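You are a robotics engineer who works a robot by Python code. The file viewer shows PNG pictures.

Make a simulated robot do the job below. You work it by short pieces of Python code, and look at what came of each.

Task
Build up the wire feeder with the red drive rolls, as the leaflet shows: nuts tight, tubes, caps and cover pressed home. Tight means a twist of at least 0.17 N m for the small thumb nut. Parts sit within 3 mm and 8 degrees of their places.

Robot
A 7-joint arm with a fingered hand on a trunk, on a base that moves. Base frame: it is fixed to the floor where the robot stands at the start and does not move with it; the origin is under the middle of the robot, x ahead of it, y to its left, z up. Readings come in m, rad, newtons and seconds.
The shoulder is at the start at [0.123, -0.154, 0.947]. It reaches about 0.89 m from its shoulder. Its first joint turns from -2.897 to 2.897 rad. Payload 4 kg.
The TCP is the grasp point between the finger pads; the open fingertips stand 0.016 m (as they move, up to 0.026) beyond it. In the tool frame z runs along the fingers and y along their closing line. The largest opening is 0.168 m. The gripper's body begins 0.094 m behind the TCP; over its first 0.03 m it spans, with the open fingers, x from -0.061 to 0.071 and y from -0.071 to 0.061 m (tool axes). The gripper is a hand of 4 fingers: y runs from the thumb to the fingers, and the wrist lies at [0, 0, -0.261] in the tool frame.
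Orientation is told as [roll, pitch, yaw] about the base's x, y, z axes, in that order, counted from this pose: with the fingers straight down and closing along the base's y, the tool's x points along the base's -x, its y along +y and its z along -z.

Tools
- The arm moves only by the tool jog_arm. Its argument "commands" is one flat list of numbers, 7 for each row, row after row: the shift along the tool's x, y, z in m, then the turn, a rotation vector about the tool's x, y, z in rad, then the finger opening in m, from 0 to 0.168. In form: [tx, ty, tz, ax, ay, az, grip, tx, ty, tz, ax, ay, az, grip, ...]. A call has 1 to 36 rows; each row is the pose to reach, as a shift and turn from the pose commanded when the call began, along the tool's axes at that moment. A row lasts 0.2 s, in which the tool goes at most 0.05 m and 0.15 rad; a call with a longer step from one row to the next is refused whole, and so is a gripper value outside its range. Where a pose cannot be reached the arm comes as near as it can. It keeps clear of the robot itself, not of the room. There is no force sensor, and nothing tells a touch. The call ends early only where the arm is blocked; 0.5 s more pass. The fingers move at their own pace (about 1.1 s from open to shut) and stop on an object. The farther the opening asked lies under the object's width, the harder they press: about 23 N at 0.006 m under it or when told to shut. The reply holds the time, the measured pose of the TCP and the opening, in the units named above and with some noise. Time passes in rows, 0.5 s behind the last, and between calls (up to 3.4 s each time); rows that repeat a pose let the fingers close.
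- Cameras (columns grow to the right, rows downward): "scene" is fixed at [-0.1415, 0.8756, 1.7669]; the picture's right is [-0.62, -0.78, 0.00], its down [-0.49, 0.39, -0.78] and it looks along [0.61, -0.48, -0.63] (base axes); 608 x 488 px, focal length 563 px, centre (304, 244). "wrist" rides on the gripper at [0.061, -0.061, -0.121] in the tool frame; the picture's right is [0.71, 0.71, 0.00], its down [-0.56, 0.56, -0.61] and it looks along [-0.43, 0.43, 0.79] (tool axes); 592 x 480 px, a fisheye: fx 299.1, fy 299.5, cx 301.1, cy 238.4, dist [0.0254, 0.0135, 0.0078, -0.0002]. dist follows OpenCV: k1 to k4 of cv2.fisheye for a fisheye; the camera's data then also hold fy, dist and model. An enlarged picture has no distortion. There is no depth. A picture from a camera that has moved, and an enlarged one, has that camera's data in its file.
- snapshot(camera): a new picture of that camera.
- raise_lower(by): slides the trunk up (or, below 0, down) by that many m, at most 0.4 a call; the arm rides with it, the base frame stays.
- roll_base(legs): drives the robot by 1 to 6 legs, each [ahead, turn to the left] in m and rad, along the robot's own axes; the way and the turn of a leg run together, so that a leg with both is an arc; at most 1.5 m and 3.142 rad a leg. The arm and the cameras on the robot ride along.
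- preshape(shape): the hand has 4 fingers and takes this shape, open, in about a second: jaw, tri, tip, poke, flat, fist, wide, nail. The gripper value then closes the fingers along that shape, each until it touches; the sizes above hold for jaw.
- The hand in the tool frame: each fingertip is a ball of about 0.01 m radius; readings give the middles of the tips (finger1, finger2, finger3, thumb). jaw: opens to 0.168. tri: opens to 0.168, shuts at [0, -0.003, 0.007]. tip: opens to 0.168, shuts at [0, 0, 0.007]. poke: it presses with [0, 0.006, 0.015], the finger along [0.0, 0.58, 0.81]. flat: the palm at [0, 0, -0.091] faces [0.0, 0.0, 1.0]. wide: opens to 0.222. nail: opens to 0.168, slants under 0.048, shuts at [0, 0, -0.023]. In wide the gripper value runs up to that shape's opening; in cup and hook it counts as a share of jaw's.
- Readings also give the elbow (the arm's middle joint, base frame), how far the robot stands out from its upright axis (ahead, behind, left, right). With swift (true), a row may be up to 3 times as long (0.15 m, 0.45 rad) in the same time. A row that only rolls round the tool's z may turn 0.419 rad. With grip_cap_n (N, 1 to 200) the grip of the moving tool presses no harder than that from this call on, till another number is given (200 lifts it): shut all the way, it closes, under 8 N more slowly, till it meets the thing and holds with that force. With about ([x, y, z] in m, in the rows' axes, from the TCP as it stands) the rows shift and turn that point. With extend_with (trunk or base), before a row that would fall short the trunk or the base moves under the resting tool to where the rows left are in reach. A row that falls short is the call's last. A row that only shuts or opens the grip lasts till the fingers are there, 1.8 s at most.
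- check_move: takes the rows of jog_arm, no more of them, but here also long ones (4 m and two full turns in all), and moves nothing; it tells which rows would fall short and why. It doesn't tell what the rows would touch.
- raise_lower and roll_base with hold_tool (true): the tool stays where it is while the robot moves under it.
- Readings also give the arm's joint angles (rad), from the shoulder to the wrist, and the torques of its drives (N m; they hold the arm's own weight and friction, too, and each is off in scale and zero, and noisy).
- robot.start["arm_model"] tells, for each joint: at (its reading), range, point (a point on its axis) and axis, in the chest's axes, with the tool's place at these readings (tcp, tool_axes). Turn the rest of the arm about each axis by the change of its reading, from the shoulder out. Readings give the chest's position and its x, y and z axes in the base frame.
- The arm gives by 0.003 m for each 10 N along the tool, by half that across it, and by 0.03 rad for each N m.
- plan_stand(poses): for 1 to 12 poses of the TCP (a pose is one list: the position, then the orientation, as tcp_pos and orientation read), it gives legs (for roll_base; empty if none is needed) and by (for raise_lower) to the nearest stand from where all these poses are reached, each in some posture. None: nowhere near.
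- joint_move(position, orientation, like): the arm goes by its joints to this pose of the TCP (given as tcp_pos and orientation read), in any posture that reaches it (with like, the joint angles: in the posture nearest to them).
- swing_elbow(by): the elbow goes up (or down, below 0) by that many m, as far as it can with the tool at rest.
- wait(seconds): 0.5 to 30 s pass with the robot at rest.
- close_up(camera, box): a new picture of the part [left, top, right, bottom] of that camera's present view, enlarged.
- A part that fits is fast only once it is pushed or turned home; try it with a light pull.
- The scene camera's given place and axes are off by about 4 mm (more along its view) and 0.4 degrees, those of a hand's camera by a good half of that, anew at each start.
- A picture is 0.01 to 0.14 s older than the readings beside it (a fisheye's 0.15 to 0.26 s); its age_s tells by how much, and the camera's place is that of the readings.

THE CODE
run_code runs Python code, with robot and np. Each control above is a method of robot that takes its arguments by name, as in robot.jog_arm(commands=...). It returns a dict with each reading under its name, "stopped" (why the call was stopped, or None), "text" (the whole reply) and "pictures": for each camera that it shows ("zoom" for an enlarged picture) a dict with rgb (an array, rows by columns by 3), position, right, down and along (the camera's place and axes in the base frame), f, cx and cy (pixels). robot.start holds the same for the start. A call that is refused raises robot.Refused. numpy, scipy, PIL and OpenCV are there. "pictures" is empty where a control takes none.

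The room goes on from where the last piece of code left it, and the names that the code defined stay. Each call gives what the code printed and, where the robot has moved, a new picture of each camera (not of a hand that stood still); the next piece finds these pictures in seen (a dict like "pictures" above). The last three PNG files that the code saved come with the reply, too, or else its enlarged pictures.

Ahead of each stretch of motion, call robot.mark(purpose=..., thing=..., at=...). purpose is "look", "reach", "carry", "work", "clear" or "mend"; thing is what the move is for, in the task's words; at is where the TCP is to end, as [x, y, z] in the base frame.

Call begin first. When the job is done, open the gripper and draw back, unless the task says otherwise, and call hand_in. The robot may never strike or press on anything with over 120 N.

Request:
begin()

```text
The code runs in /workdir/runs/start0.
clock: 0.0
tcp_pos: [0.4182, -0.264, 1.062]
orientation: [0.001, 0.0, 0.001]
width: 0.1678
shape: jaw
fingertips: [[0.0927, -0.0003, 0.0072], [0.0006, 0.093, 0.0069], [-0.0929, -0.0005, 0.0071], [-0.0005, -0.0926, 0.007]]
joint angles: [1.183, -0.667, 0.033, 1.538, -0.742, 1.571, -1.346]
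joint torques: [0.55, -0.16, -8.21, -7.08, 0.04, 0.02, -0.03]
elbow: [0.1631, -0.1735, 1.2858]
trunk travel left (down, up): [-0.51, 0.08]
robot x, y, heading: [0.0025, -0.0048, 0.001]
stands out: [0.523, 0.255, 0.267, 0.369]
chest position: [0.0002, -0.0, 1.0259]
chest axes: [[1.0, 0.0, 0.0], [0.0, 1.0, 0.0001], [0.0, -0.0001, 1.0]]
at 0 s; pictures: scene, wrist
```

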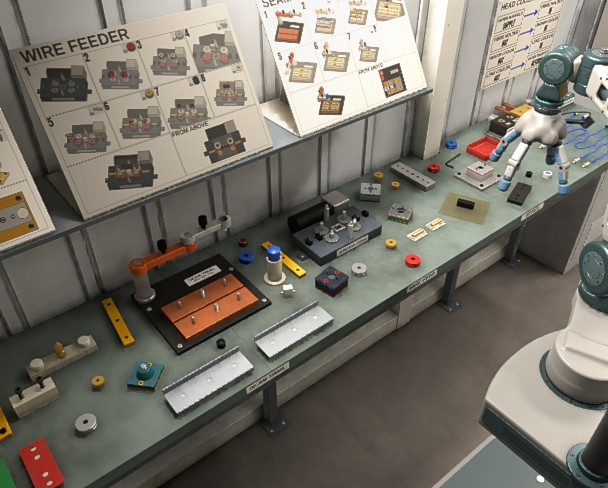

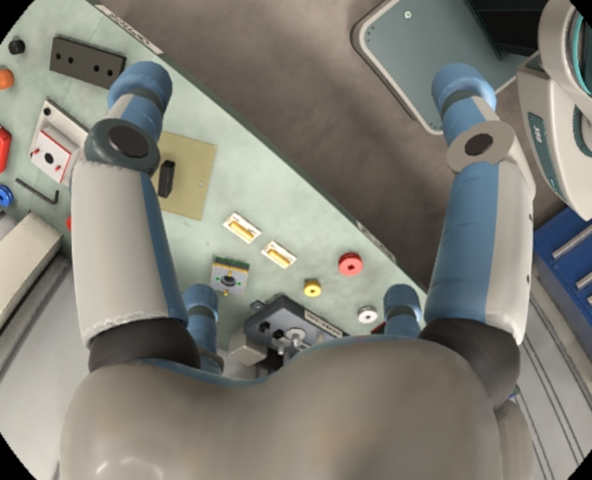

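```python
from PIL import Image
import cv2
print(robot.start.keys())
print(robot.start["arm_model"])
def zoom(cam, box, name):
    r = robot.close_up(camera=cam, box=box)
    p = r["pictures"]["zoom"]
    Image.fromarray(p["rgb"]).save(name)
    print(name, p["rgb"].shape, {k:v for k,v in p.items() if k!="rgb"})
    return p
z1=zoom("scene",[10,0,280,220],"a.png")
z2=zoom("scene",[270,160,470,320],"b.png")
```

```text
dict_keys(['stopped', 'text', 'clock', 'tcp_pos', 'orientation', 'width', 'shape', 'fingertips', 'joint angles', 'joint torques', 'elbow', 'trunk travel left (down, up)', 'robot x, y, heading', 'stands out', 'chest position', 'chest axes', 'pictures', 'arm_model'])
{'at': [1.18316, -0.66654, 0.03351, 1.53729, -0.74124, 1.5708, -1.346], 'range': [[-2.86234, 2.86234], [-2.35619, 2.35619], [-1.46608, 2.05949], [0.03491, 2.56563], [-1.46608, 1.46608], [-2.00713, 2.00713], [-3.00197, 3.00197]], 'point': [[0.06, 0.0, -0.1597], [0.1228, -0.1536, -0.0797], [0.1228, -0.1536, 0.0001], [0.1616, -0.1757, 0.261], [0.3456, -0.2802, 0.297], [0.4186, -0.2635, 0.297], [0.4186, -0.2635, 0.227]], 'axis': [[0.0, -0.0001, -1.0], [0.0, -0.0001, -1.0], [0.4939, 0.8695, 0.0], [0.4939, 0.8695, 0.0], [0.0, -0.0001, -1.0], [-0.2228, 0.9749, -0.0001], [0.0001, -0.0001, -1.0]], 'slides': [False, False, False, False, False, False, False], 'tcp': [0.4186, -0.2635, 0.0362], 'tool_axes': [[-1.0, 0.0001, -0.0001], [0.0001, 1.0, -0.0001], [0.0001, -0.0001, -1.0]]}
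a.png (488, 608, 3) {'position': array([-0.1415,  0.8756,  1.7669]), 'right': array([-0.6226, -0.7826,  0.    ]), 'down': array([-0.4933,  0.3925, -0.7763]), 'along': array([ 0.6075, -0.4833, -0.6304]), 'f': 1249.7, 'cx': 656.7, 'cy': 541.2, 'age_s': 0.107}
b.png (488, 608, 3) {'position': array([-0.1415,  0.8756,  1.7669]), 'right': array([-0.6226, -0.7826,  0.    ]), 'down': array([-0.4933,  0.3925, -0.7763]), 'along': array([ 0.6075, -0.4833, -0.6304]), 'f': 1712.7, 'cx': 103.4, 'cy': 256.2, 'age_s': 0.107}
at 0 s; pictures: a.png, b.png
```

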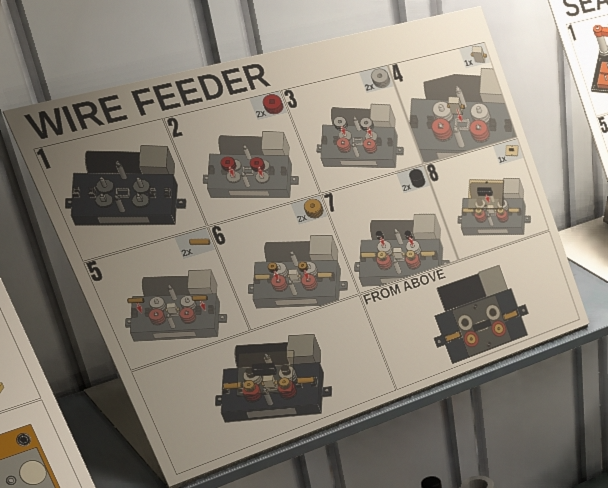

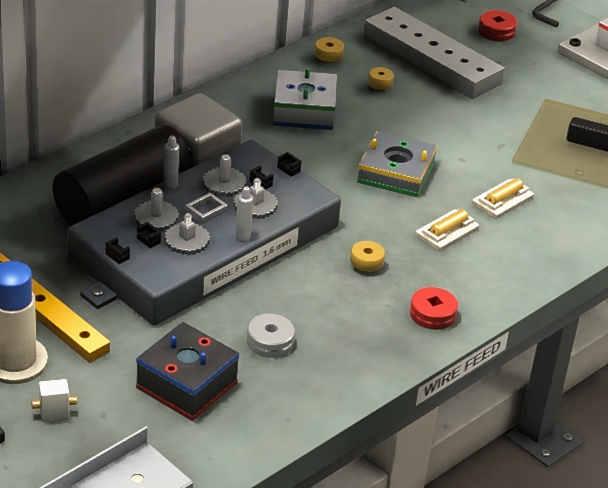

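```python
z=zoom("scene",[20,45,125,130],"a.png")
z=zoom("scene",[85,30,190,115],"b.png")
z=zoom("scene",[150,15,255,100],"c.png")
```

```text
a.png (488, 608, 3) {'position': array([-0.1415,  0.8756,  1.7669]), 'right': array([-0.6226, -0.7826,  0.    ]), 'down': array([-0.4933,  0.3925, -0.7763]), 'along': array([ 0.6075, -0.4833, -0.6304]), 'f': 3234.5, 'cx': 1633.1, 'cy': 1142.5, 'age_s': 0.107}
b.png (488, 608, 3) {'position': array([-0.1415,  0.8756,  1.7669]), 'right': array([-0.6226, -0.7826,  0.    ]), 'down': array([-0.4933,  0.3925, -0.7763]), 'along': array([ 0.6075, -0.4833, -0.6304]), 'f': 3234.5, 'cx': 1259.9, 'cy': 1228.6, 'age_s': 0.107}
c.png (488, 608, 3) {'position': array([-0.1415,  0.8756,  1.7669]), 'right': array([-0.6226, -0.7826,  0.    ]), 'down': array([-0.4933,  0.3925, -0.7763]), 'along': array([ 0.6075, -0.4833, -0.6304]), 'f': 3234.5, 'cx': 886.7, 'cy': 1314.7, 'age_s': 0.107}
at 0 s; pictures: a.png, b.png, c.png
```

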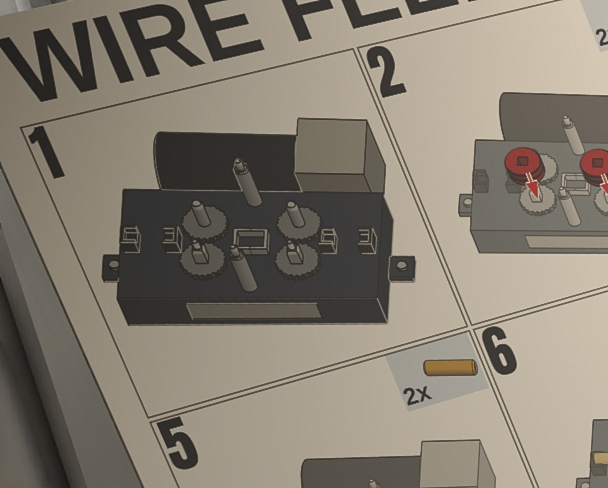

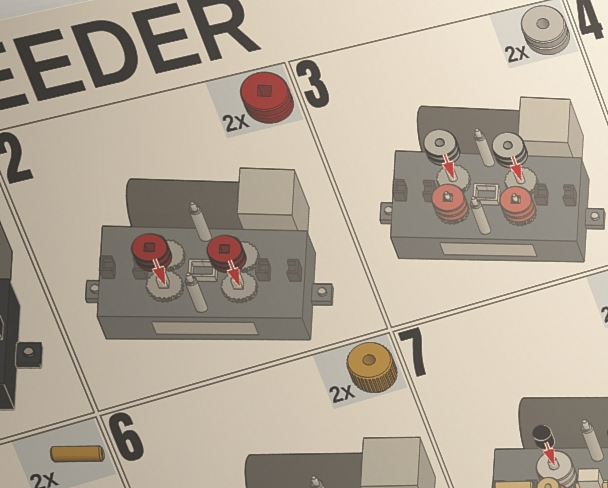

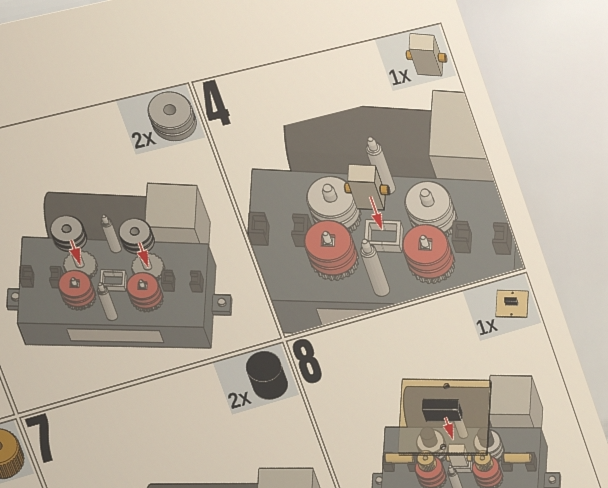

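```python
z=zoom("scene",[50,85,155,170],"a.png")
z=zoom("scene",[150,55,255,140],"b.png")
z=zoom("scene",[85,130,190,215],"c.png")
```

```text
a.png (488, 608, 3) {'position': array([-0.1415,  0.8756,  1.7669]), 'right': array([-0.6226, -0.7826,  0.    ]), 'down': array([-0.4933,  0.3925, -0.7763]), 'along': array([ 0.6075, -0.4833, -0.6304]), 'f': 3234.5, 'cx': 1460.8, 'cy': 912.8, 'age_s': 0.107}
b.png (488, 608, 3) {'position': array([-0.1415,  0.8756,  1.7669]), 'right': array([-0.6226, -0.7826,  0.    ]), 'down': array([-0.4933,  0.3925, -0.7763]), 'along': array([ 0.6075, -0.4833, -0.6304]), 'f': 3234.5, 'cx': 886.7, 'cy': 1085.1, 'age_s': 0.107}
c.png (488, 608, 3) {'position': array([-0.1415,  0.8756,  1.7669]), 'right': array([-0.6226, -0.7826,  0.    ]), 'down': array([-0.4933,  0.3925, -0.7763]), 'along': array([ 0.6075, -0.4833, -0.6304]), 'f': 3234.5, 'cx': 1259.9, 'cy': 654.5, 'age_s': 0.107}
at 0 s; pictures: a.png, b.png, c.png
```

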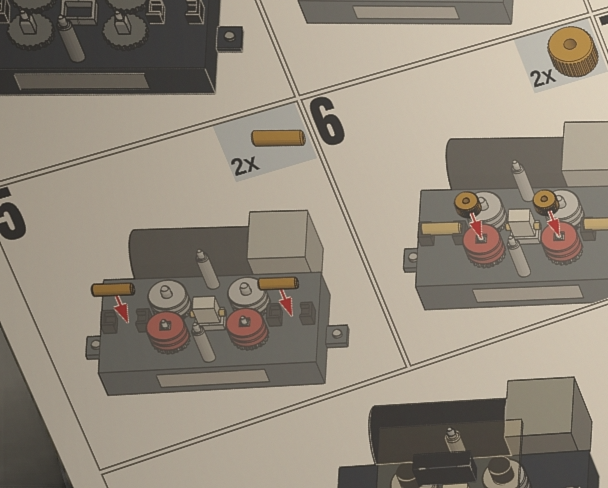

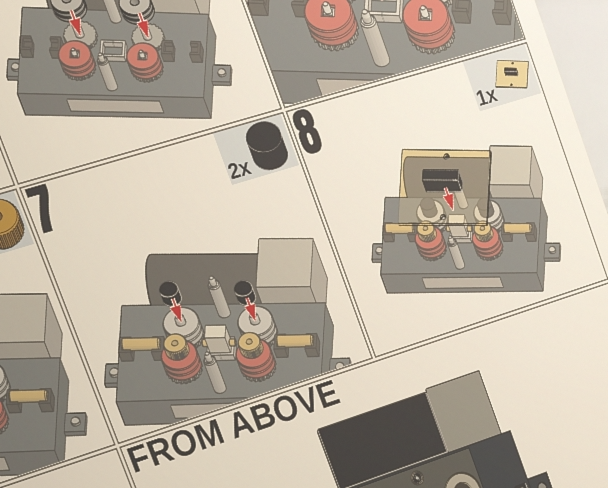

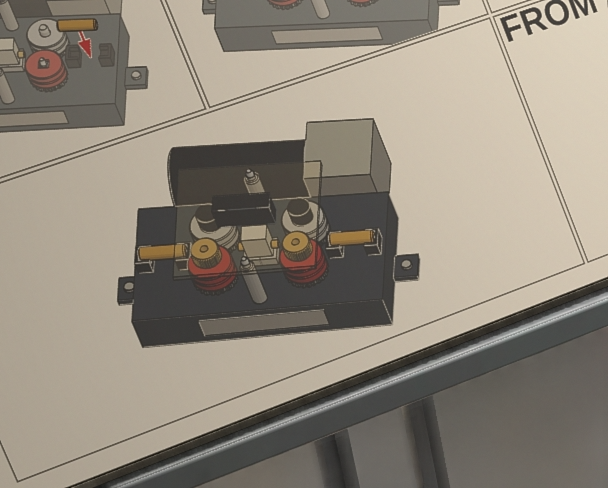

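```python
z=zoom("scene",[170,105,270,185],"a.png")
z=zoom("scene",[400,100,600,260],"b.png")
z=zoom("scene",[150,200,350,360],"c.png")
```

```text
a.png (488, 608, 3) {'position': array([-0.1415,  0.8756,  1.7669]), 'right': array([-0.6226, -0.7826,  0.    ]), 'down': array([-0.4933,  0.3925, -0.7763]), 'along': array([ 0.6075, -0.4833, -0.6304]), 'f': 3425.4, 'cx': 814.7, 'cy': 845.9, 'age_s': 0.107}
b.png (488, 608, 3) {'position': array([-0.1415,  0.8756,  1.7669]), 'right': array([-0.6226, -0.7826,  0.    ]), 'down': array([-0.4933,  0.3925, -0.7763]), 'along': array([ 0.6075, -0.4833, -0.6304]), 'f': 1712.7, 'cx': -291.8, 'cy': 438.6, 'age_s': 0.107}
c.png (488, 608, 3) {'position': array([-0.1415,  0.8756,  1.7669]), 'right': array([-0.6226, -0.7826,  0.    ]), 'down': array([-0.4933,  0.3925, -0.7763]), 'along': array([ 0.6075, -0.4833, -0.6304]), 'f': 1712.7, 'cx': 468.2, 'cy': 134.6, 'age_s': 0.107}
at 0 s; pictures: a.png, b.png, c.png
```

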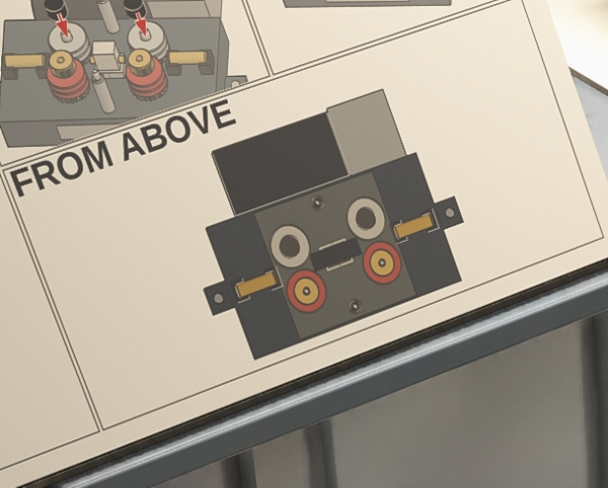

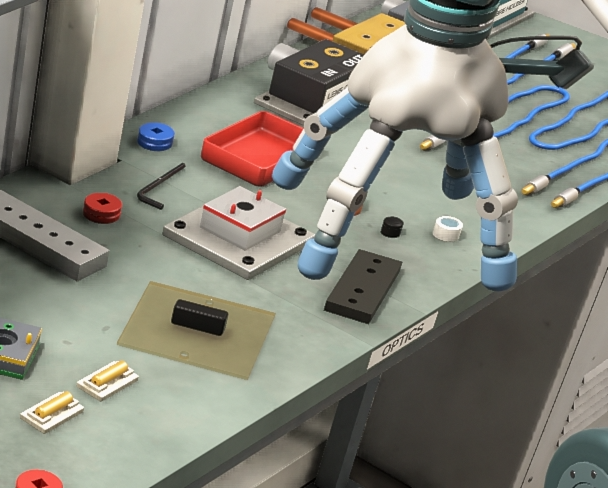

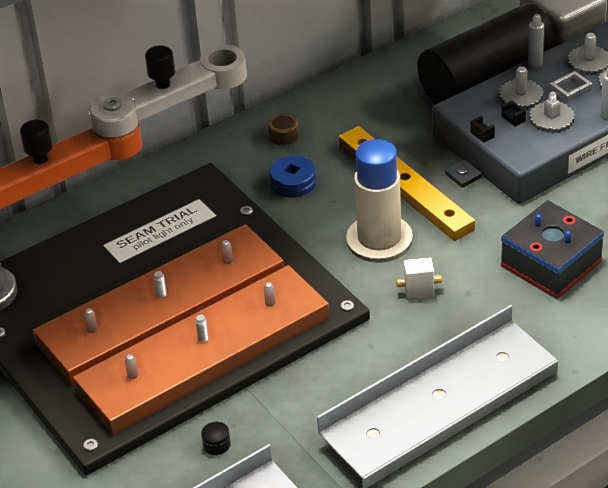

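```python
z=zoom("scene",[0,290,240,488],"a.png")
z=zoom("scene",[285,190,387,272],"b.png")
z=zoom("scene",[480,70,608,172],"c.png")
```

```text
a.png (488, 608, 3) {'position': array([-0.1415,  0.8756,  1.7669]), 'right': array([-0.6226, -0.7826,  0.    ]), 'down': array([-0.4933,  0.3925, -0.7763]), 'along': array([ 0.6075, -0.4833, -0.6304]), 'f': 1388.5, 'cx': 749.3, 'cy': -113.4, 'age_s': 0.107}
b.png (488, 608, 3) {'position': array([-0.1415,  0.8756,  1.7669]), 'right': array([-0.6226, -0.7826,  0.    ]), 'down': array([-0.4933,  0.3925, -0.7763]), 'along': array([ 0.6075, -0.4833, -0.6304]), 'f': 3352.8, 'cx': 113.6, 'cy': 321.4, 'age_s': 0.107}
c.png (488, 608, 3) {'position': array([-0.1415,  0.8756,  1.7669]), 'right': array([-0.6226, -0.7826,  0.    ]), 'down': array([-0.4933,  0.3925, -0.7763]), 'along': array([ 0.6075, -0.4833, -0.6304]), 'f': 2676.1, 'cx': -836.0, 'cy': 828.2, 'age_s': 0.107}
at 0 s; pictures: a.png, b.png, c.png
```

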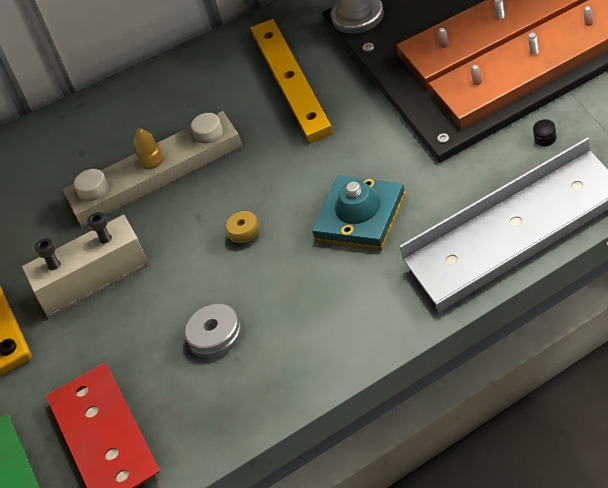

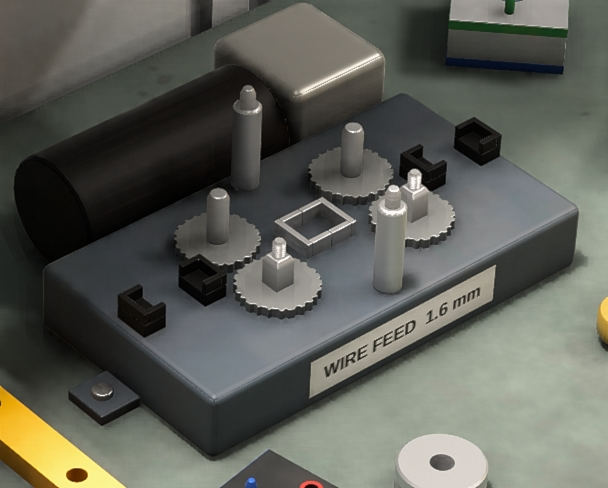

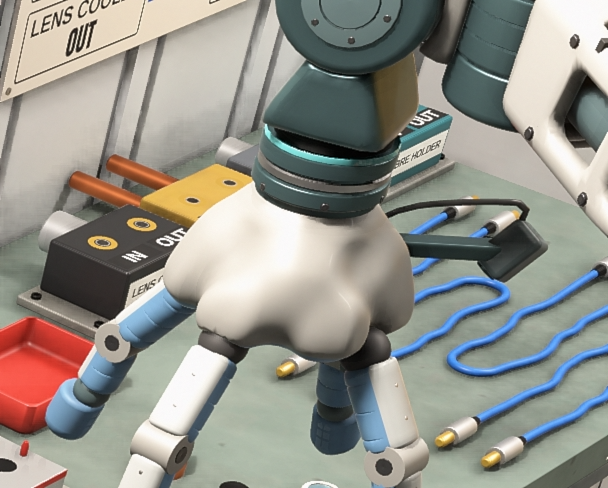

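```python
def tile(items, name, cam="scene", half=16, S=300, cols=4):
    ims=[]; ps=[]
    for (u,v) in items:
        r=robot.close_up(camera=cam, box=[u-50,v-40,u+50,v+40] )
        p=r["pictures"]["zoom"]; ps.append(p)
        im=p["rgb"]; h,w=im.shape[:2]
        k=half*6
        c=im[h//2-k:h//2+k, w//2-k:w//2+k]
        ims.append(cv2.resize(c,(S,S),interpolation=cv2.INTER_CUBIC))
    while len(ims)%cols: ims.append(np.zeros((S,S,3),np.uint8))
    rows=[np.hstack(ims[i:i+cols]) for i in range(0,len(ims),cols)]
    Image.fromarray(np.vstack(rows)).save(name)
    return ps
items=[(391,244),(378,176),(395,185),(98,382),(221,343),(528,174),(243,242),(288,291),(413,261),(433,168),(359,270),(86,424)]
ps=tile(items,"a.png",half=14)
```

```text
at 0 s; pictures: a.png
```

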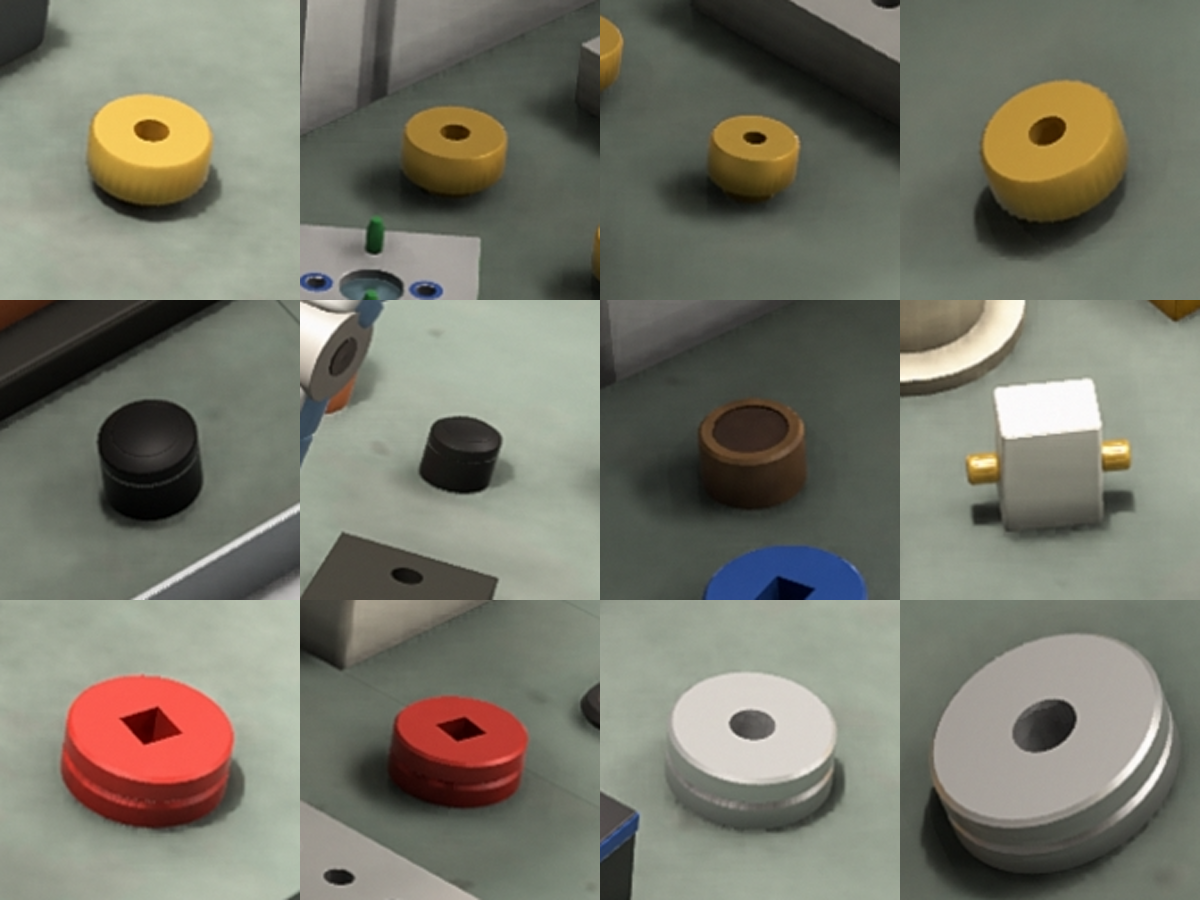

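```python
z=zoom("scene",[255,0,435,140],"a.png")
z=zoom("scene",[0,130,130,250],"b.png")
w0=robot.start["pictures"]["wrist"]
print({k:v for k,v in w0.items() if k!="rgb"})
zw=zoom("wrist",[200,190,400,350],"c.png")
```

```text
a.png (488, 608, 3) {'position': array([-0.1415,  0.8756,  1.7669]), 'right': array([-0.6226, -0.7826,  0.    ]), 'down': array([-0.4933,  0.3925, -0.7763]), 'along': array([ 0.6075, -0.4833, -0.6304]), 'f': 1903.0, 'cx': 165.5, 'cy': 824.2, 'age_s': 0.107}
b.png (488, 608, 3) {'position': array([-0.1415,  0.8756,  1.7669]), 'right': array([-0.6226, -0.7826,  0.    ]), 'down': array([-0.4933,  0.3925, -0.7763]), 'along': array([ 0.6075, -0.4833, -0.6304]), 'f': 2291.1, 'cx': 1236.3, 'cy': 463.6, 'age_s': 0.107}
{'position': array([ 0.3583, -0.325 ,  1.1828]), 'right': array([-0.7063,  0.7079,  0.0017]), 'down': array([0.5594, 0.5568, 0.6141]), 'along': array([ 0.4337,  0.4346, -0.7893]), 'f': 299.1, 'cx': 301.1, 'cy': 238.4, 'fy': 299.5, 'dist': array([ 0.0254,  0.0135,  0.0078, -0.0002]), 'model': 'fisheye', 'age_s': 0.199}
c.png (592, 592, 3) {'position': array([ 0.3583, -0.325 ,  1.1828]), 'right': array([-0.7063,  0.7079,  0.0017]), 'down': array([0.5594, 0.5568, 0.6141]), 'along': array([ 0.4337,  0.4346, -0.7893]), 'f': 817.5, 'cx': 299.3, 'cy': 199.7, 'age_s': 0.199}
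at 0 s; pictures: a.png, b.png, c.png
```

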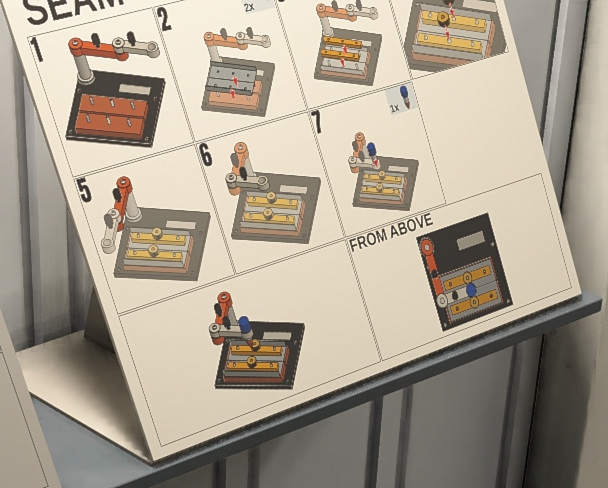

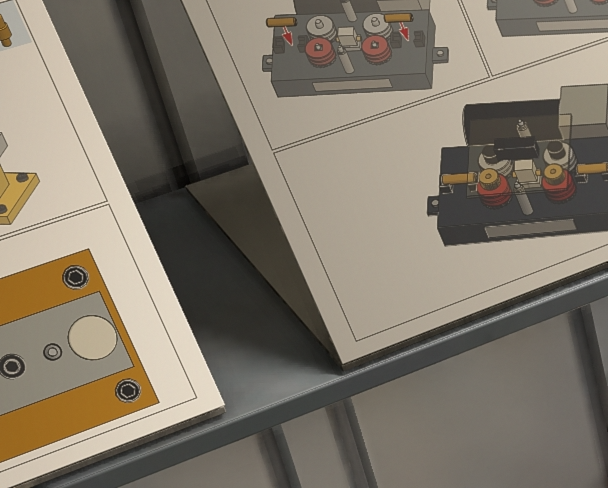

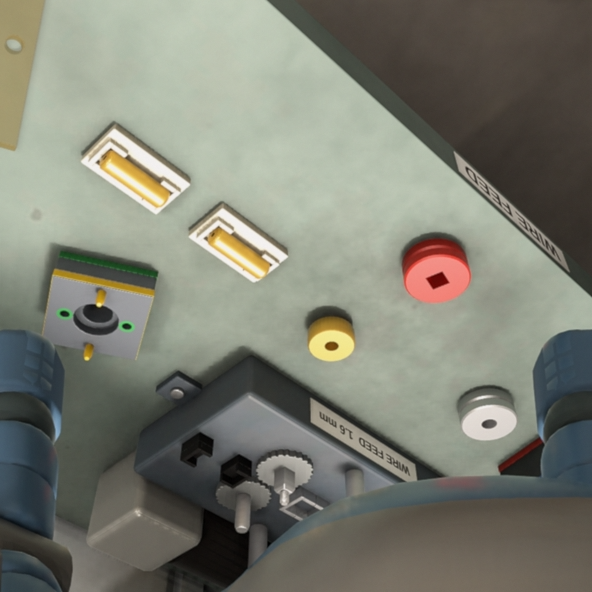

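```python
def ray(p,u,v):
    if p.get("model")=="fisheye":
        K=np.array([[p["f"],0,p["cx"]],[0,p["fy"],p["cy"]],[0,0,1]])
        x,y=cv2.fisheye.undistortPoints(np.array([[[u,v]]],float),K,np.array(p["dist"]))[0,0]
    else:
        x=(u-p["cx"])/p["f"]; y=(v-p["cy"])/p["f"]
    d=np.array(p["right"])*x+np.array(p["down"])*y+np.array(p["along"])
    return np.array(p["position"],float), d/np.linalg.norm(d)
def proj(p,X):
    X=np.atleast_2d(np.array(X,float))-np.array(p["position"])
    c=np.stack([X@np.array(p["right"]),X@np.array(p["down"]),X@np.array(p["along"])],1)
    if p.get("model")=="fisheye":
        r=np.hypot(c[:,0],c[:,1]); th=np.arctan2(r,c[:,2]); k=p["dist"]
        td=th*(1+k[0]*th**2+k[1]*th**4+k[2]*th**6+k[3]*th**8)
        uv=np.stack([p["f"]*td*c[:,0]/r+p["cx"],p["fy"]*td*c[:,1]/r+p["cy"]],1)
    else:
        uv=np.stack([p["f"]*c[:,0]/c[:,2]+p["cx"],p["f"]*c[:,1]/c[:,2]+p["cy"]],1)
    return uv
def onz(p,u,v,z):
    o,d=ray(p,u,v); return o+d*(z-o[2])/d[2]
def tri(obs):
    A=np.zeros((3,3));b=np.zeros(3);rs=[]
    for p,u,v in obs:
        o,d=ray(p,u,v); M=np.eye(3)-np.outer(d,d); A+=M;b+=M@o; rs.append((o,M))
    X=np.linalg.solve(A,b)
    return X,[round(float(np.linalg.norm(M@(X-o))),4) for o,M in rs]
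np.set_printoptions(precision=4,suppress=True,linewidth=150)
def tpx(i,x,y,half=14,S=300):
    x-= (i%4)*S; y-=(i//4)*S
    k=half*6
    return ps[i],304-k+(x+0.5)*2*k/S-0.5,244-k+(y+0.5)*2*k/S-0.5
print(tri([tpx(0,151,130),(zw,332,346)]))
print(tri([tpx(8,150,726),(zw,438,280)]))
print(tri([tpx(10,752,724),(zw,489,424)]))
zw2=zoom("wrist",[0,20,200,220],"a.png")
```

```text
(array([ 0.6245, -0.0299,  0.8273]), [0.0013, 0.0013])
(array([ 0.5411, -0.0259,  0.8265]), [0.0022, 0.0022])
(array([0.6021, 0.1061, 0.8277]), [0.0012, 0.0012])
a.png (592, 592, 3) {'position': array([ 0.3583, -0.325 ,  1.1828]), 'right': array([-0.7063,  0.7079,  0.0017]), 'down': array([0.5594, 0.5568, 0.6141]), 'along': array([ 0.4337,  0.4346, -0.7893]), 'f': 284.5, 'cx': 610.0, 'cy': 610.0, 'age_s': 0.199}
at 0 s; pictures: a.png
```

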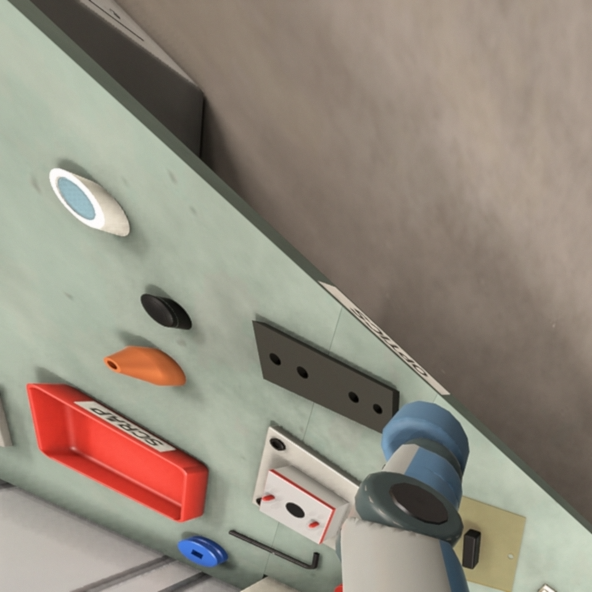

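```python
names=["nutA","nutB","nutC","nutD","cap1","cap2","brown","guide","red1","red2","grey1","grey2"]
cent=[(151,130),(455,132),(755,137),(1047,130),(148,435),(465,437),(752,430),(1048,408),(150,726),(460,729),(752,724),(1045,725)]
wid=[(88,212),(402,507),(709,799),(981,1128),(98,202),(421,502),(699,806),(995,1102),(62,234),(389,528),(667,836),(931,1178)]
for i,n in enumerate(names):
    X=onz(*tpx(i,*cent[i]),0.827)
    p=ps[i]; dep=(X-p["position"])@p["along"]
    # tangent lines of the vertical silhouette
    y=cent[i][1]+10
    a=ray(*tpx(i,wid[i][0],y))[1]; b=ray(*tpx(i,wid[i][1],y))[1]
    Xa=onz(*tpx(i,wid[i][0],y),0.827); Xb=onz(*tpx(i,wid[i][1],y),0.827)
    # horizontal extent of a circle: line u=const on plane
    def line(u):
        A=onz(*tpx(i,u,y-20),0.827)[:2];B=onz(*tpx(i,u,y+20),0.827)[:2]; t=(B-A)/np.linalg.norm(B-A); return A,np.array([-t[1],t[0]])
    A,na=line(wid[i][0]);B,nb=line(wid[i][1])
    print(n,X,"dia",round(abs((X[:2]-A)@na)+abs((X[:2]-B)@nb),4))
```

```text
nutA [ 0.6264 -0.031   0.827 ] dia 0.0301
nutB [ 0.8897 -0.2417  0.827 ] dia 0.03
nutC [ 0.8186 -0.2443  0.827 ] dia 0.0251
nutD [0.6816 0.7585 0.827 ] dia 0.0266
cap1 [0.613  0.5073 0.827 ] dia 0.0208
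cap2 [ 0.6017 -0.6183  0.827 ] dia 0.0223
brown [0.8783 0.2719 0.827 ] dia 0.0262
guide [0.6593 0.2887 0.827 ] dia 0.0238
red1 [ 0.5434 -0.0262  0.827 ] dia 0.0402
red2 [ 0.8151 -0.4149  0.827 ] dia 0.0402
grey1 [0.6042 0.105  0.827 ] dia 0.0391
grey2 [0.6032 0.8154 0.827 ] dia 0.0416
at 0 s; pictures: none, as the robot has not moved
```

```python
s0=robot.start["pictures"]["scene"]
for uv in [(140,460),(300,343),(450,245),(560,190)]:
    print(uv,onz(s0,*uv,0.81))
z=zoom("scene",[368,270,608,488],"a.png")
zb=zoom("wrist",[340,0,592,240],"b.png")
z3=zoom("scene",[200,220,520,476],"c.png")
for P in [[0.76,0.03,0.88],[0.815,-0.415,0.83],[0.603,0.815,0.83],[0.602,-0.618,0.83],[0.543,-0.026,0.83]]:
    print(P,robot.plan_stand(poses=[P+[0,0,0]])["text"])
```

```text
(140, 460) [0.4768 0.7673 0.81  ]
(300, 343) [0.5139 0.3655 0.81  ]
(450, 245) [ 0.5329 -0.1625  0.81  ]
(560, 190) [ 0.4985 -0.6329  0.81  ]
a.png (488, 608, 3) {'position': array([-0.1415,  0.8756,  1.7669]), 'right': array([-0.6226, -0.7826,  0.    ]), 'down': array([-0.4933,  0.3925, -0.7763]), 'along': array([ 0.6075, -0.4833, -0.6304]), 'f': 1261.2, 'cx': -72.5, 'cy': -58.2, 'age_s': 0.107}
b.png (592, 592, 3) {'position': array([ 0.3583, -0.325 ,  1.1828]), 'right': array([-0.7063,  0.7079,  0.0017]), 'down': array([0.5594, 0.5568, 0.6141]), 'along': array([ 0.4337,  0.4346, -0.7893]), 'f': 275.1, 'cx': 1.9, 'cy': 589.7, 'age_s': 0.199}
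c.png (488, 608, 3) {'position': array([-0.1415,  0.8756,  1.7669]), 'right': array([-0.6226, -0.7826,  0.    ]), 'down': array([-0.4933,  0.3925, -0.7763]), 'along': array([ 0.6075, -0.4833, -0.6304]), 'f': 1070.4, 'cx': 197.6, 'cy': 46.4, 'age_s': 0.107}
[0.76, 0.03, 0.88] legs: [[0.225, 0.0]]
by: 0.0
[0.815, -0.415, 0.83] legs: [[0.0, -0.588], [0.2704, 0.0], [0.0, 0.588]]
by: 0.0
[0.603, 0.815, 0.83] legs: [[0.0, 1.211], [0.6408, 0.0], [0.0, -1.211]]
by: 0.0
[0.602, -0.618, 0.83] legs: [[0.0, -0.785], [0.2121, 0.0], [0.0, 0.785]]
by: 0.0
[0.543, -0.026, 0.83] legs: []
by: 0.0
at 0 s; pictures: scene, wrist, a.png, b.png, c.png
```

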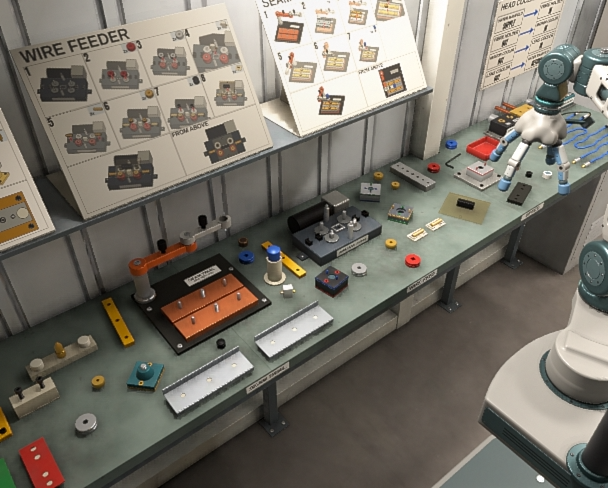

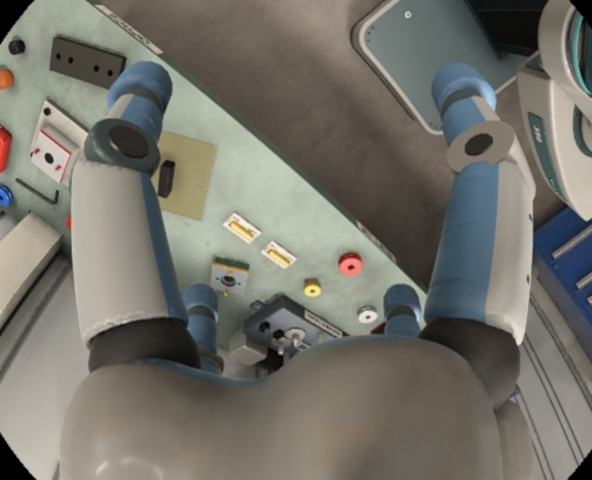

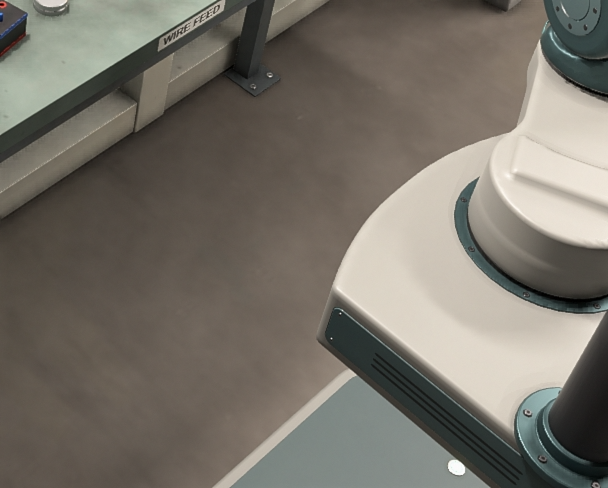

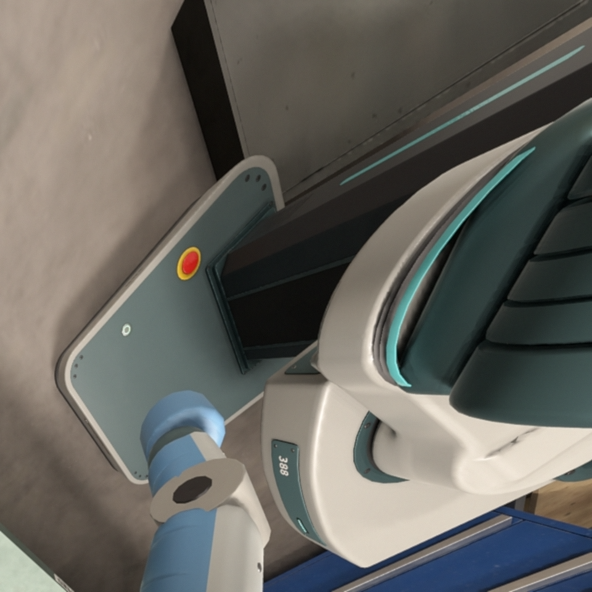

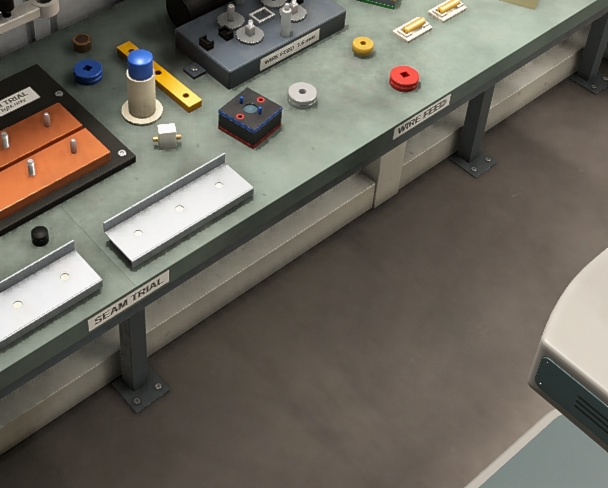

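```python
print("edge")
for uv in [(0,133),(100,68),(200,5)]:
    print(onz(z,*uv,0.81))
for uv in [(0,368),(200,243),(400,118),(580,5)]:
    print(onz(z3,*uv,0.81))
print("feet",onz(z3,140,410,0),onz(z3,477,177,0),onz(z3,595,95,0))
print("cabinet",onz(s0,565,272,0))
print("rear cab",onz(zb,172,28,0),onz(zb,215,180,0))
print("base",onz(zb,58,380,0.2),onz(zb,135,483,0.2),onz(zb,260,157,0.2))
print("carriage",tri([(z,333,292),(zb,370,565)]))
# floor map from wrist
def ortho(p,z,xr,yr,res):
    xs=np.arange(xr[1],xr[0],-res); ys=np.arange(yr[1],yr[0],-res)
    XX,YY=np.meshgrid(xs,ys,indexing="ij")
    P=np.stack([XX.ravel(),YY.ravel(),np.full(XX.size,z)],1)
    uv=proj(p,P).astype(np.float32)
    if p.get("model")!="fisheye":
        uv[((P-p["position"])@p["along"])<0]=-1
    return cv2.remap(p["rgb"],uv[:,0].reshape(XX.shape),uv[:,1].reshape(XX.shape),cv2.INTER_CUBIC)
def grid(im,xr,yr,res,step):
    im=im.copy()
    for x in np.arange(np.ceil(xr[0]/step)*step,xr[1],step):
        r=int(round((xr[1]-x)/res)); cv2.line(im,(0,r),(im.shape[1],r),(255,255,0),1); cv2.putText(im,"%.2f"%x,(2,r-2),0,0.4,(255,0,0),1)
    for y in np.arange(np.ceil(yr[0]/step)*step,yr[1],step):
        c=int(round((yr[1]-y)/res)); cv2.line(im,(c,0),(c,im.shape[0]),(255,255,0),1); cv2.putText(im,"%.2f"%y,(c+2,12),0,0.4,(255,0,0),1)
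    return im
xr=(-1.2,1.2);yr=(-1.5,2.5)
Image.fromarray(grid(ortho(w0,0,xr,yr,0.004),xr,yr,0.004,0.5)).save("a.png")
xr=(0.4,1.05);yr=(-0.8,1.0)
Image.fromarray(grid(ortho(s0,0.82,xr,yr,0.0015),xr,yr,0.0015,0.1)).save("b.png")
zc=zoom("wrist",[480,180,592,420],"c.png")
```

```text
edge
[0.4941 0.276  0.81  ]
[0.4977 0.1309 0.81  ]
[ 0.4994 -0.029   0.81  ]
[0.4947 0.6308 0.81  ]
[0.4967 0.3644 0.81  ]
[0.4991 0.0271 0.81  ]
[ 0.5027 -0.3645  0.81  ]
feet [0.7941 0.2672 0.    ] [ 0.7961 -0.6831  0.    ] [ 0.798  -1.1312  0.    ]
cabinet [ 0.6365 -1.3069  0.    ]
rear cab [-0.305  -0.4782  0.    ] [-0.2993 -0.2182  0.    ]
base [ 0.2514 -0.2042  0.2   ] [0.2386 0.2122 0.2   ] [-0.2631 -0.2     0.2   ]
carriage (array([0.1446, 0.1976, 0.8539]), [0.0062, 0.0062])
c.png (592, 592, 3) {'position': array([ 0.3583, -0.325 ,  1.1828]), 'right': array([-0.7063,  0.7079,  0.0017]), 'down': array([0.5594, 0.5568, 0.6141]), 'along': array([ 0.4337,  0.4346, -0.7893]), 'f': 466.4, 'cx': -234.2, 'cy': 129.0, 'age_s': 0.199}
at 0 s; pictures: a.png, b.png, c.png
```

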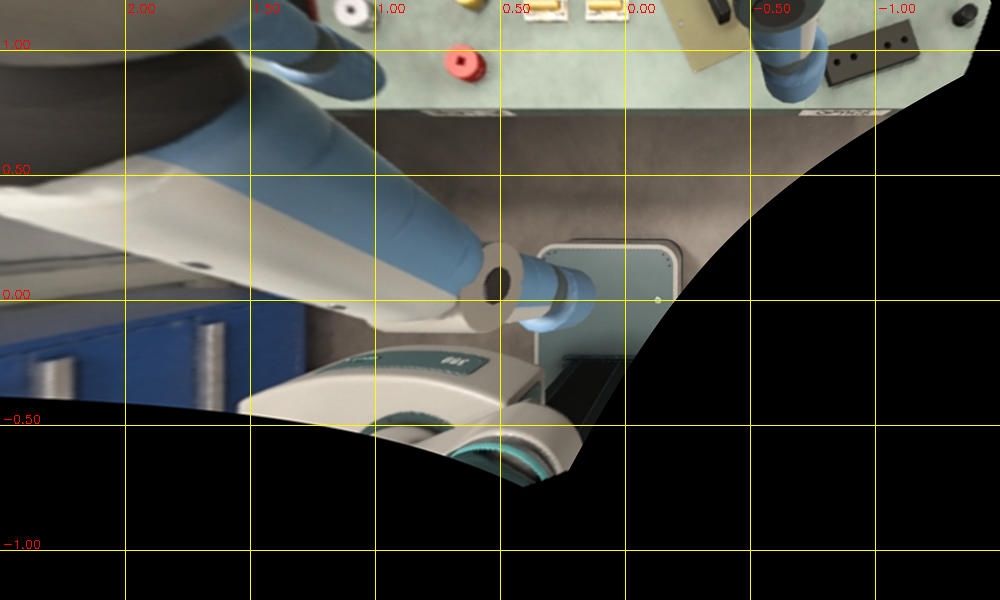

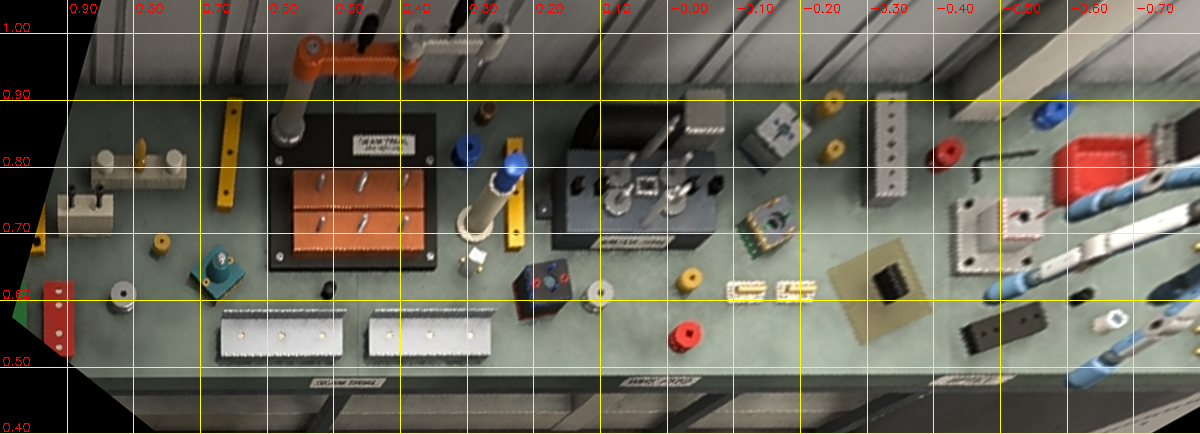

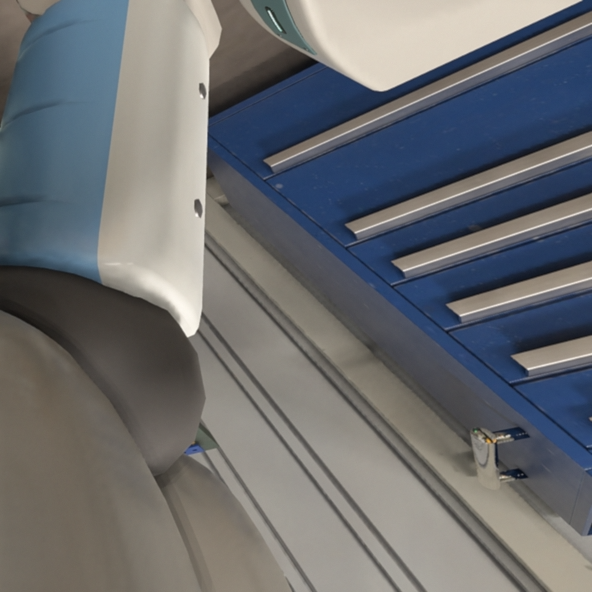

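```python
def onx(p,u,v,x):
    o,d=ray(p,u,v); return o+d*(x-o[0])/d[0]
def ony(p,u,v,y):
    o,d=ray(p,u,v); return o+d*(y-o[1])/d[1]
za=zoom("scene",[0,130,130,250],"a.png")
for x in (0.9,0.92,0.94):
    B=onx(za,187,187,x); print(B, onz(za,340,368,B[2]), onz(za,340,378,B[2]))
zs=zoom("scene",[360,40,480,180],"b.png")
zs2=zoom("scene",[220,80,340,180],"c.png")
print(onz(s0,330,185,0.81),onz(s0,130,287,0.81))
```

```text
a.png (488, 608, 3) {'position': array([-0.1415,  0.8756,  1.7669]), 'right': array([-0.6226, -0.7826,  0.    ]), 'down': array([-0.4933,  0.3925, -0.7763]), 'along': array([ 0.6075, -0.4833, -0.6304]), 'f': 2291.1, 'cx': 1236.3, 'cy': 463.6, 'age_s': 0.107}
[0.9    0.6872 1.1799] [0.7141 0.6856 1.1799] [0.7072 0.6884 1.1799]
[0.92   0.6836 1.1686] [0.7306 0.682  1.1686] [0.7235 0.6848 1.1686]
[0.94   0.6799 1.1573] [0.747  0.6783 1.1573] [0.7398 0.6812 1.1573]
b.png (488, 608, 3) {'position': array([-0.1415,  0.8756,  1.7669]), 'right': array([-0.6226, -0.7826,  0.    ]), 'down': array([-0.4933,  0.3925, -0.7763]), 'along': array([ 0.6075, -0.4833, -0.6304]), 'f': 1963.8, 'cx': -100.3, 'cy': 711.1, 'age_s': 0.107}
c.png (488, 608, 3) {'position': array([-0.1415,  0.8756,  1.7669]), 'right': array([-0.6226, -0.7826,  0.    ]), 'down': array([-0.4933,  0.3925, -0.7763]), 'along': array([ 0.6075, -0.4833, -0.6304]), 'f': 2749.3, 'cx': 421.1, 'cy': 800.3, 'age_s': 0.107}
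[ 0.9571 -0.1012  0.81  ] [0.916  0.5819 0.81  ]
at 0 s; pictures: a.png, b.png, c.png
```

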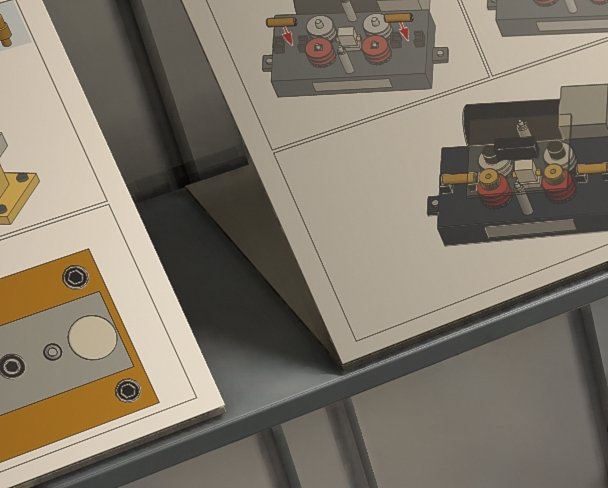

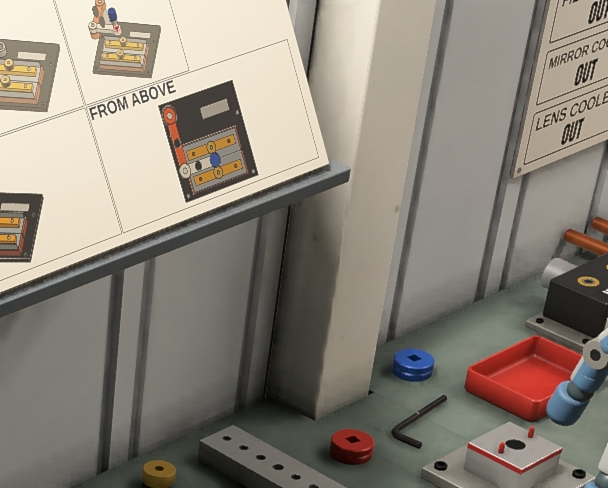

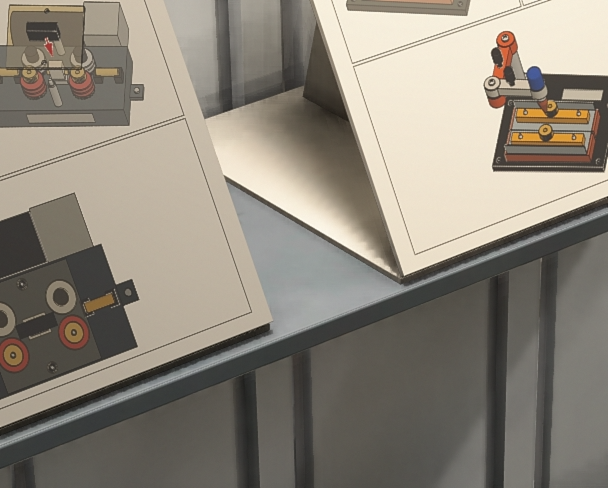

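```python
im=w0["rgb"]
Image.fromarray(cv2.resize(im[180:480,0:300],(900,900),interpolation=cv2.INTER_CUBIC)).save("a.png")
o,d=ray(zs,349,170)
for x in (0.65,0.7,0.73,0.78,0.85):
    X=o+d*(x-o[0])/d[0]; print(X,proj(w0,X))
print("pillar",onz(zs,316,418,0.81),onz(zs,268,398,0.81),onz(zs,372,392,0.81))
zh=zoom("scene",[470,30,608,200],"b.png")
```

```text
[ 0.65   -0.1392  1.2184] [[220.278  552.1436]]
[ 0.7    -0.2033  1.1837] [[143.109  502.9577]]
[ 0.73   -0.2417  1.1629] [[104.655  472.2643]]
[ 0.78   -0.3058  1.1283] [[ 54.0498 423.7611]]
[ 0.85   -0.3956  1.0798] [[  6.1366 366.5793]]
pillar [ 0.8798 -0.4407  0.81  ] [ 0.9339 -0.4326  0.81  ] [ 0.8793 -0.5197  0.81  ]
b.png (488, 608, 3) {'position': array([-0.1415,  0.8756,  1.7669]), 'right': array([-0.6226, -0.7826,  0.    ]), 'down': array([-0.4933,  0.3925, -0.7763]), 'along': array([ 0.6075, -0.4833, -0.6304]), 'f': 1617.2, 'cx': -264.7, 'cy': 614.3, 'age_s': 0.107}
at 0 s; pictures: a.png, b.png
```

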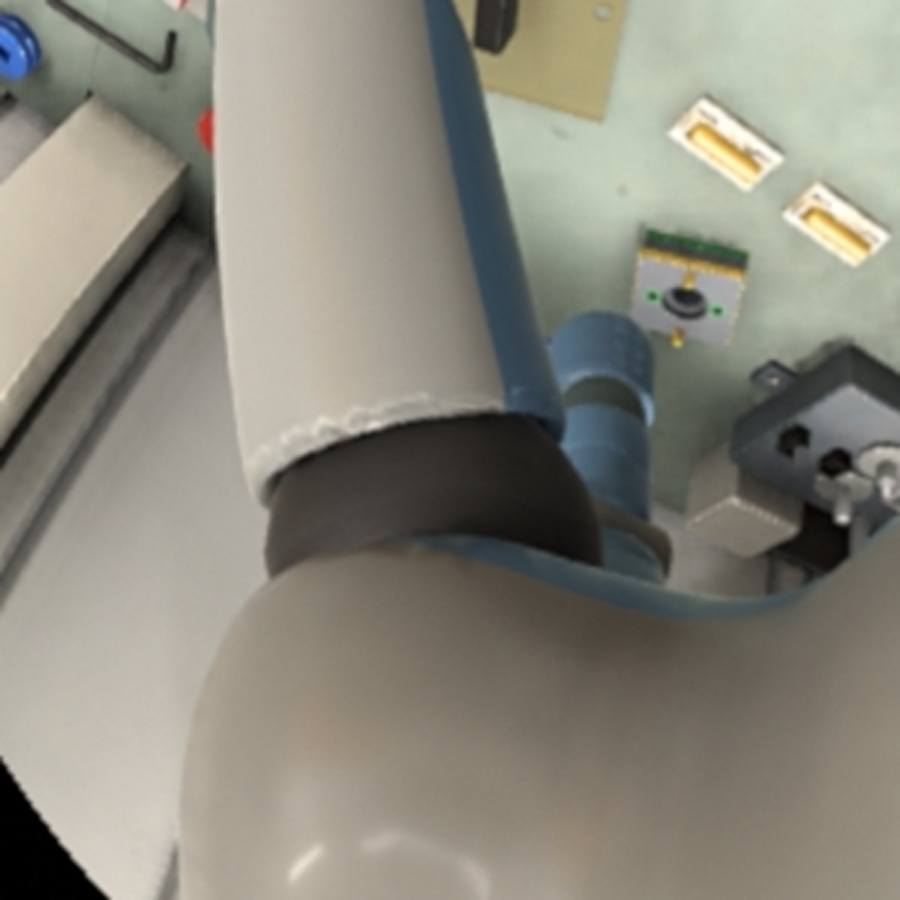

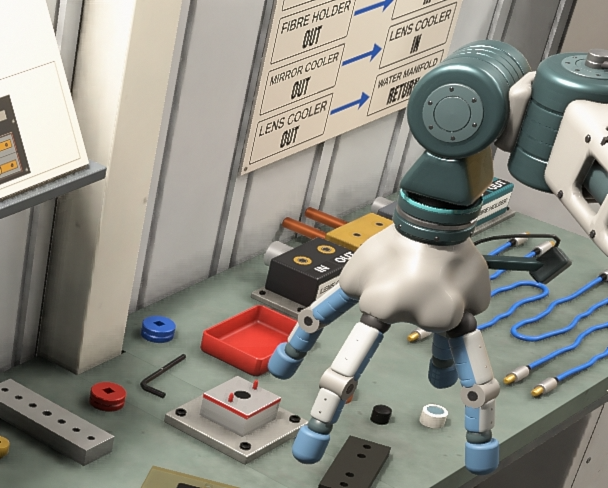

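```python
zf=robot.close_up(camera="scene",box=[285,190,387,272])["pictures"]["zoom"]
def up(p,name,box,k):
    x0,y0,x1,y1=box
    im=cv2.resize(p["rgb"][y0:y1,x0:x1],None,fx=k,fy=k,interpolation=cv2.INTER_CUBIC)
    Image.fromarray(im).save(name)
up(zf,"a.png",(100,60,520,360),3)
def vert(p,base,zb,top):
    B=onz(p,*base,zb); o,d=ray(p,*top)
    t=((B[:2]-o[:2])@d[:2])/(d[:2]@d[:2]); T=o+t*d
    return B,T
print(vert(zf,(213,460),0.81,(213,399)))
print(tri([(zf,415,173),(zw,284,503)]),tri([(zf,352,127),(zw,243,529)]))
zw3=zoom("wrist",[230,280,340,390],"b.png")
```

```text
(array([0.6799, 0.1674, 0.81  ]), array([0.6803, 0.1679, 0.8445]))
(array([0.7177, 0.02  , 0.8741]), [0.0003, 0.0003]) (array([0.7593, 0.0206, 0.8758]), [0.0001, 0.0001])
b.png (592, 592, 3) {'position': array([ 0.3583, -0.325 ,  1.1828]), 'right': array([-0.7063,  0.7079,  0.0017]), 'down': array([0.5594, 0.5568, 0.6141]), 'along': array([ 0.4337,  0.4346, -0.7893]), 'f': 1409.6, 'cx': 381.2, 'cy': -197.3, 'age_s': 0.199}
at 0 s; pictures: a.png, b.png
```

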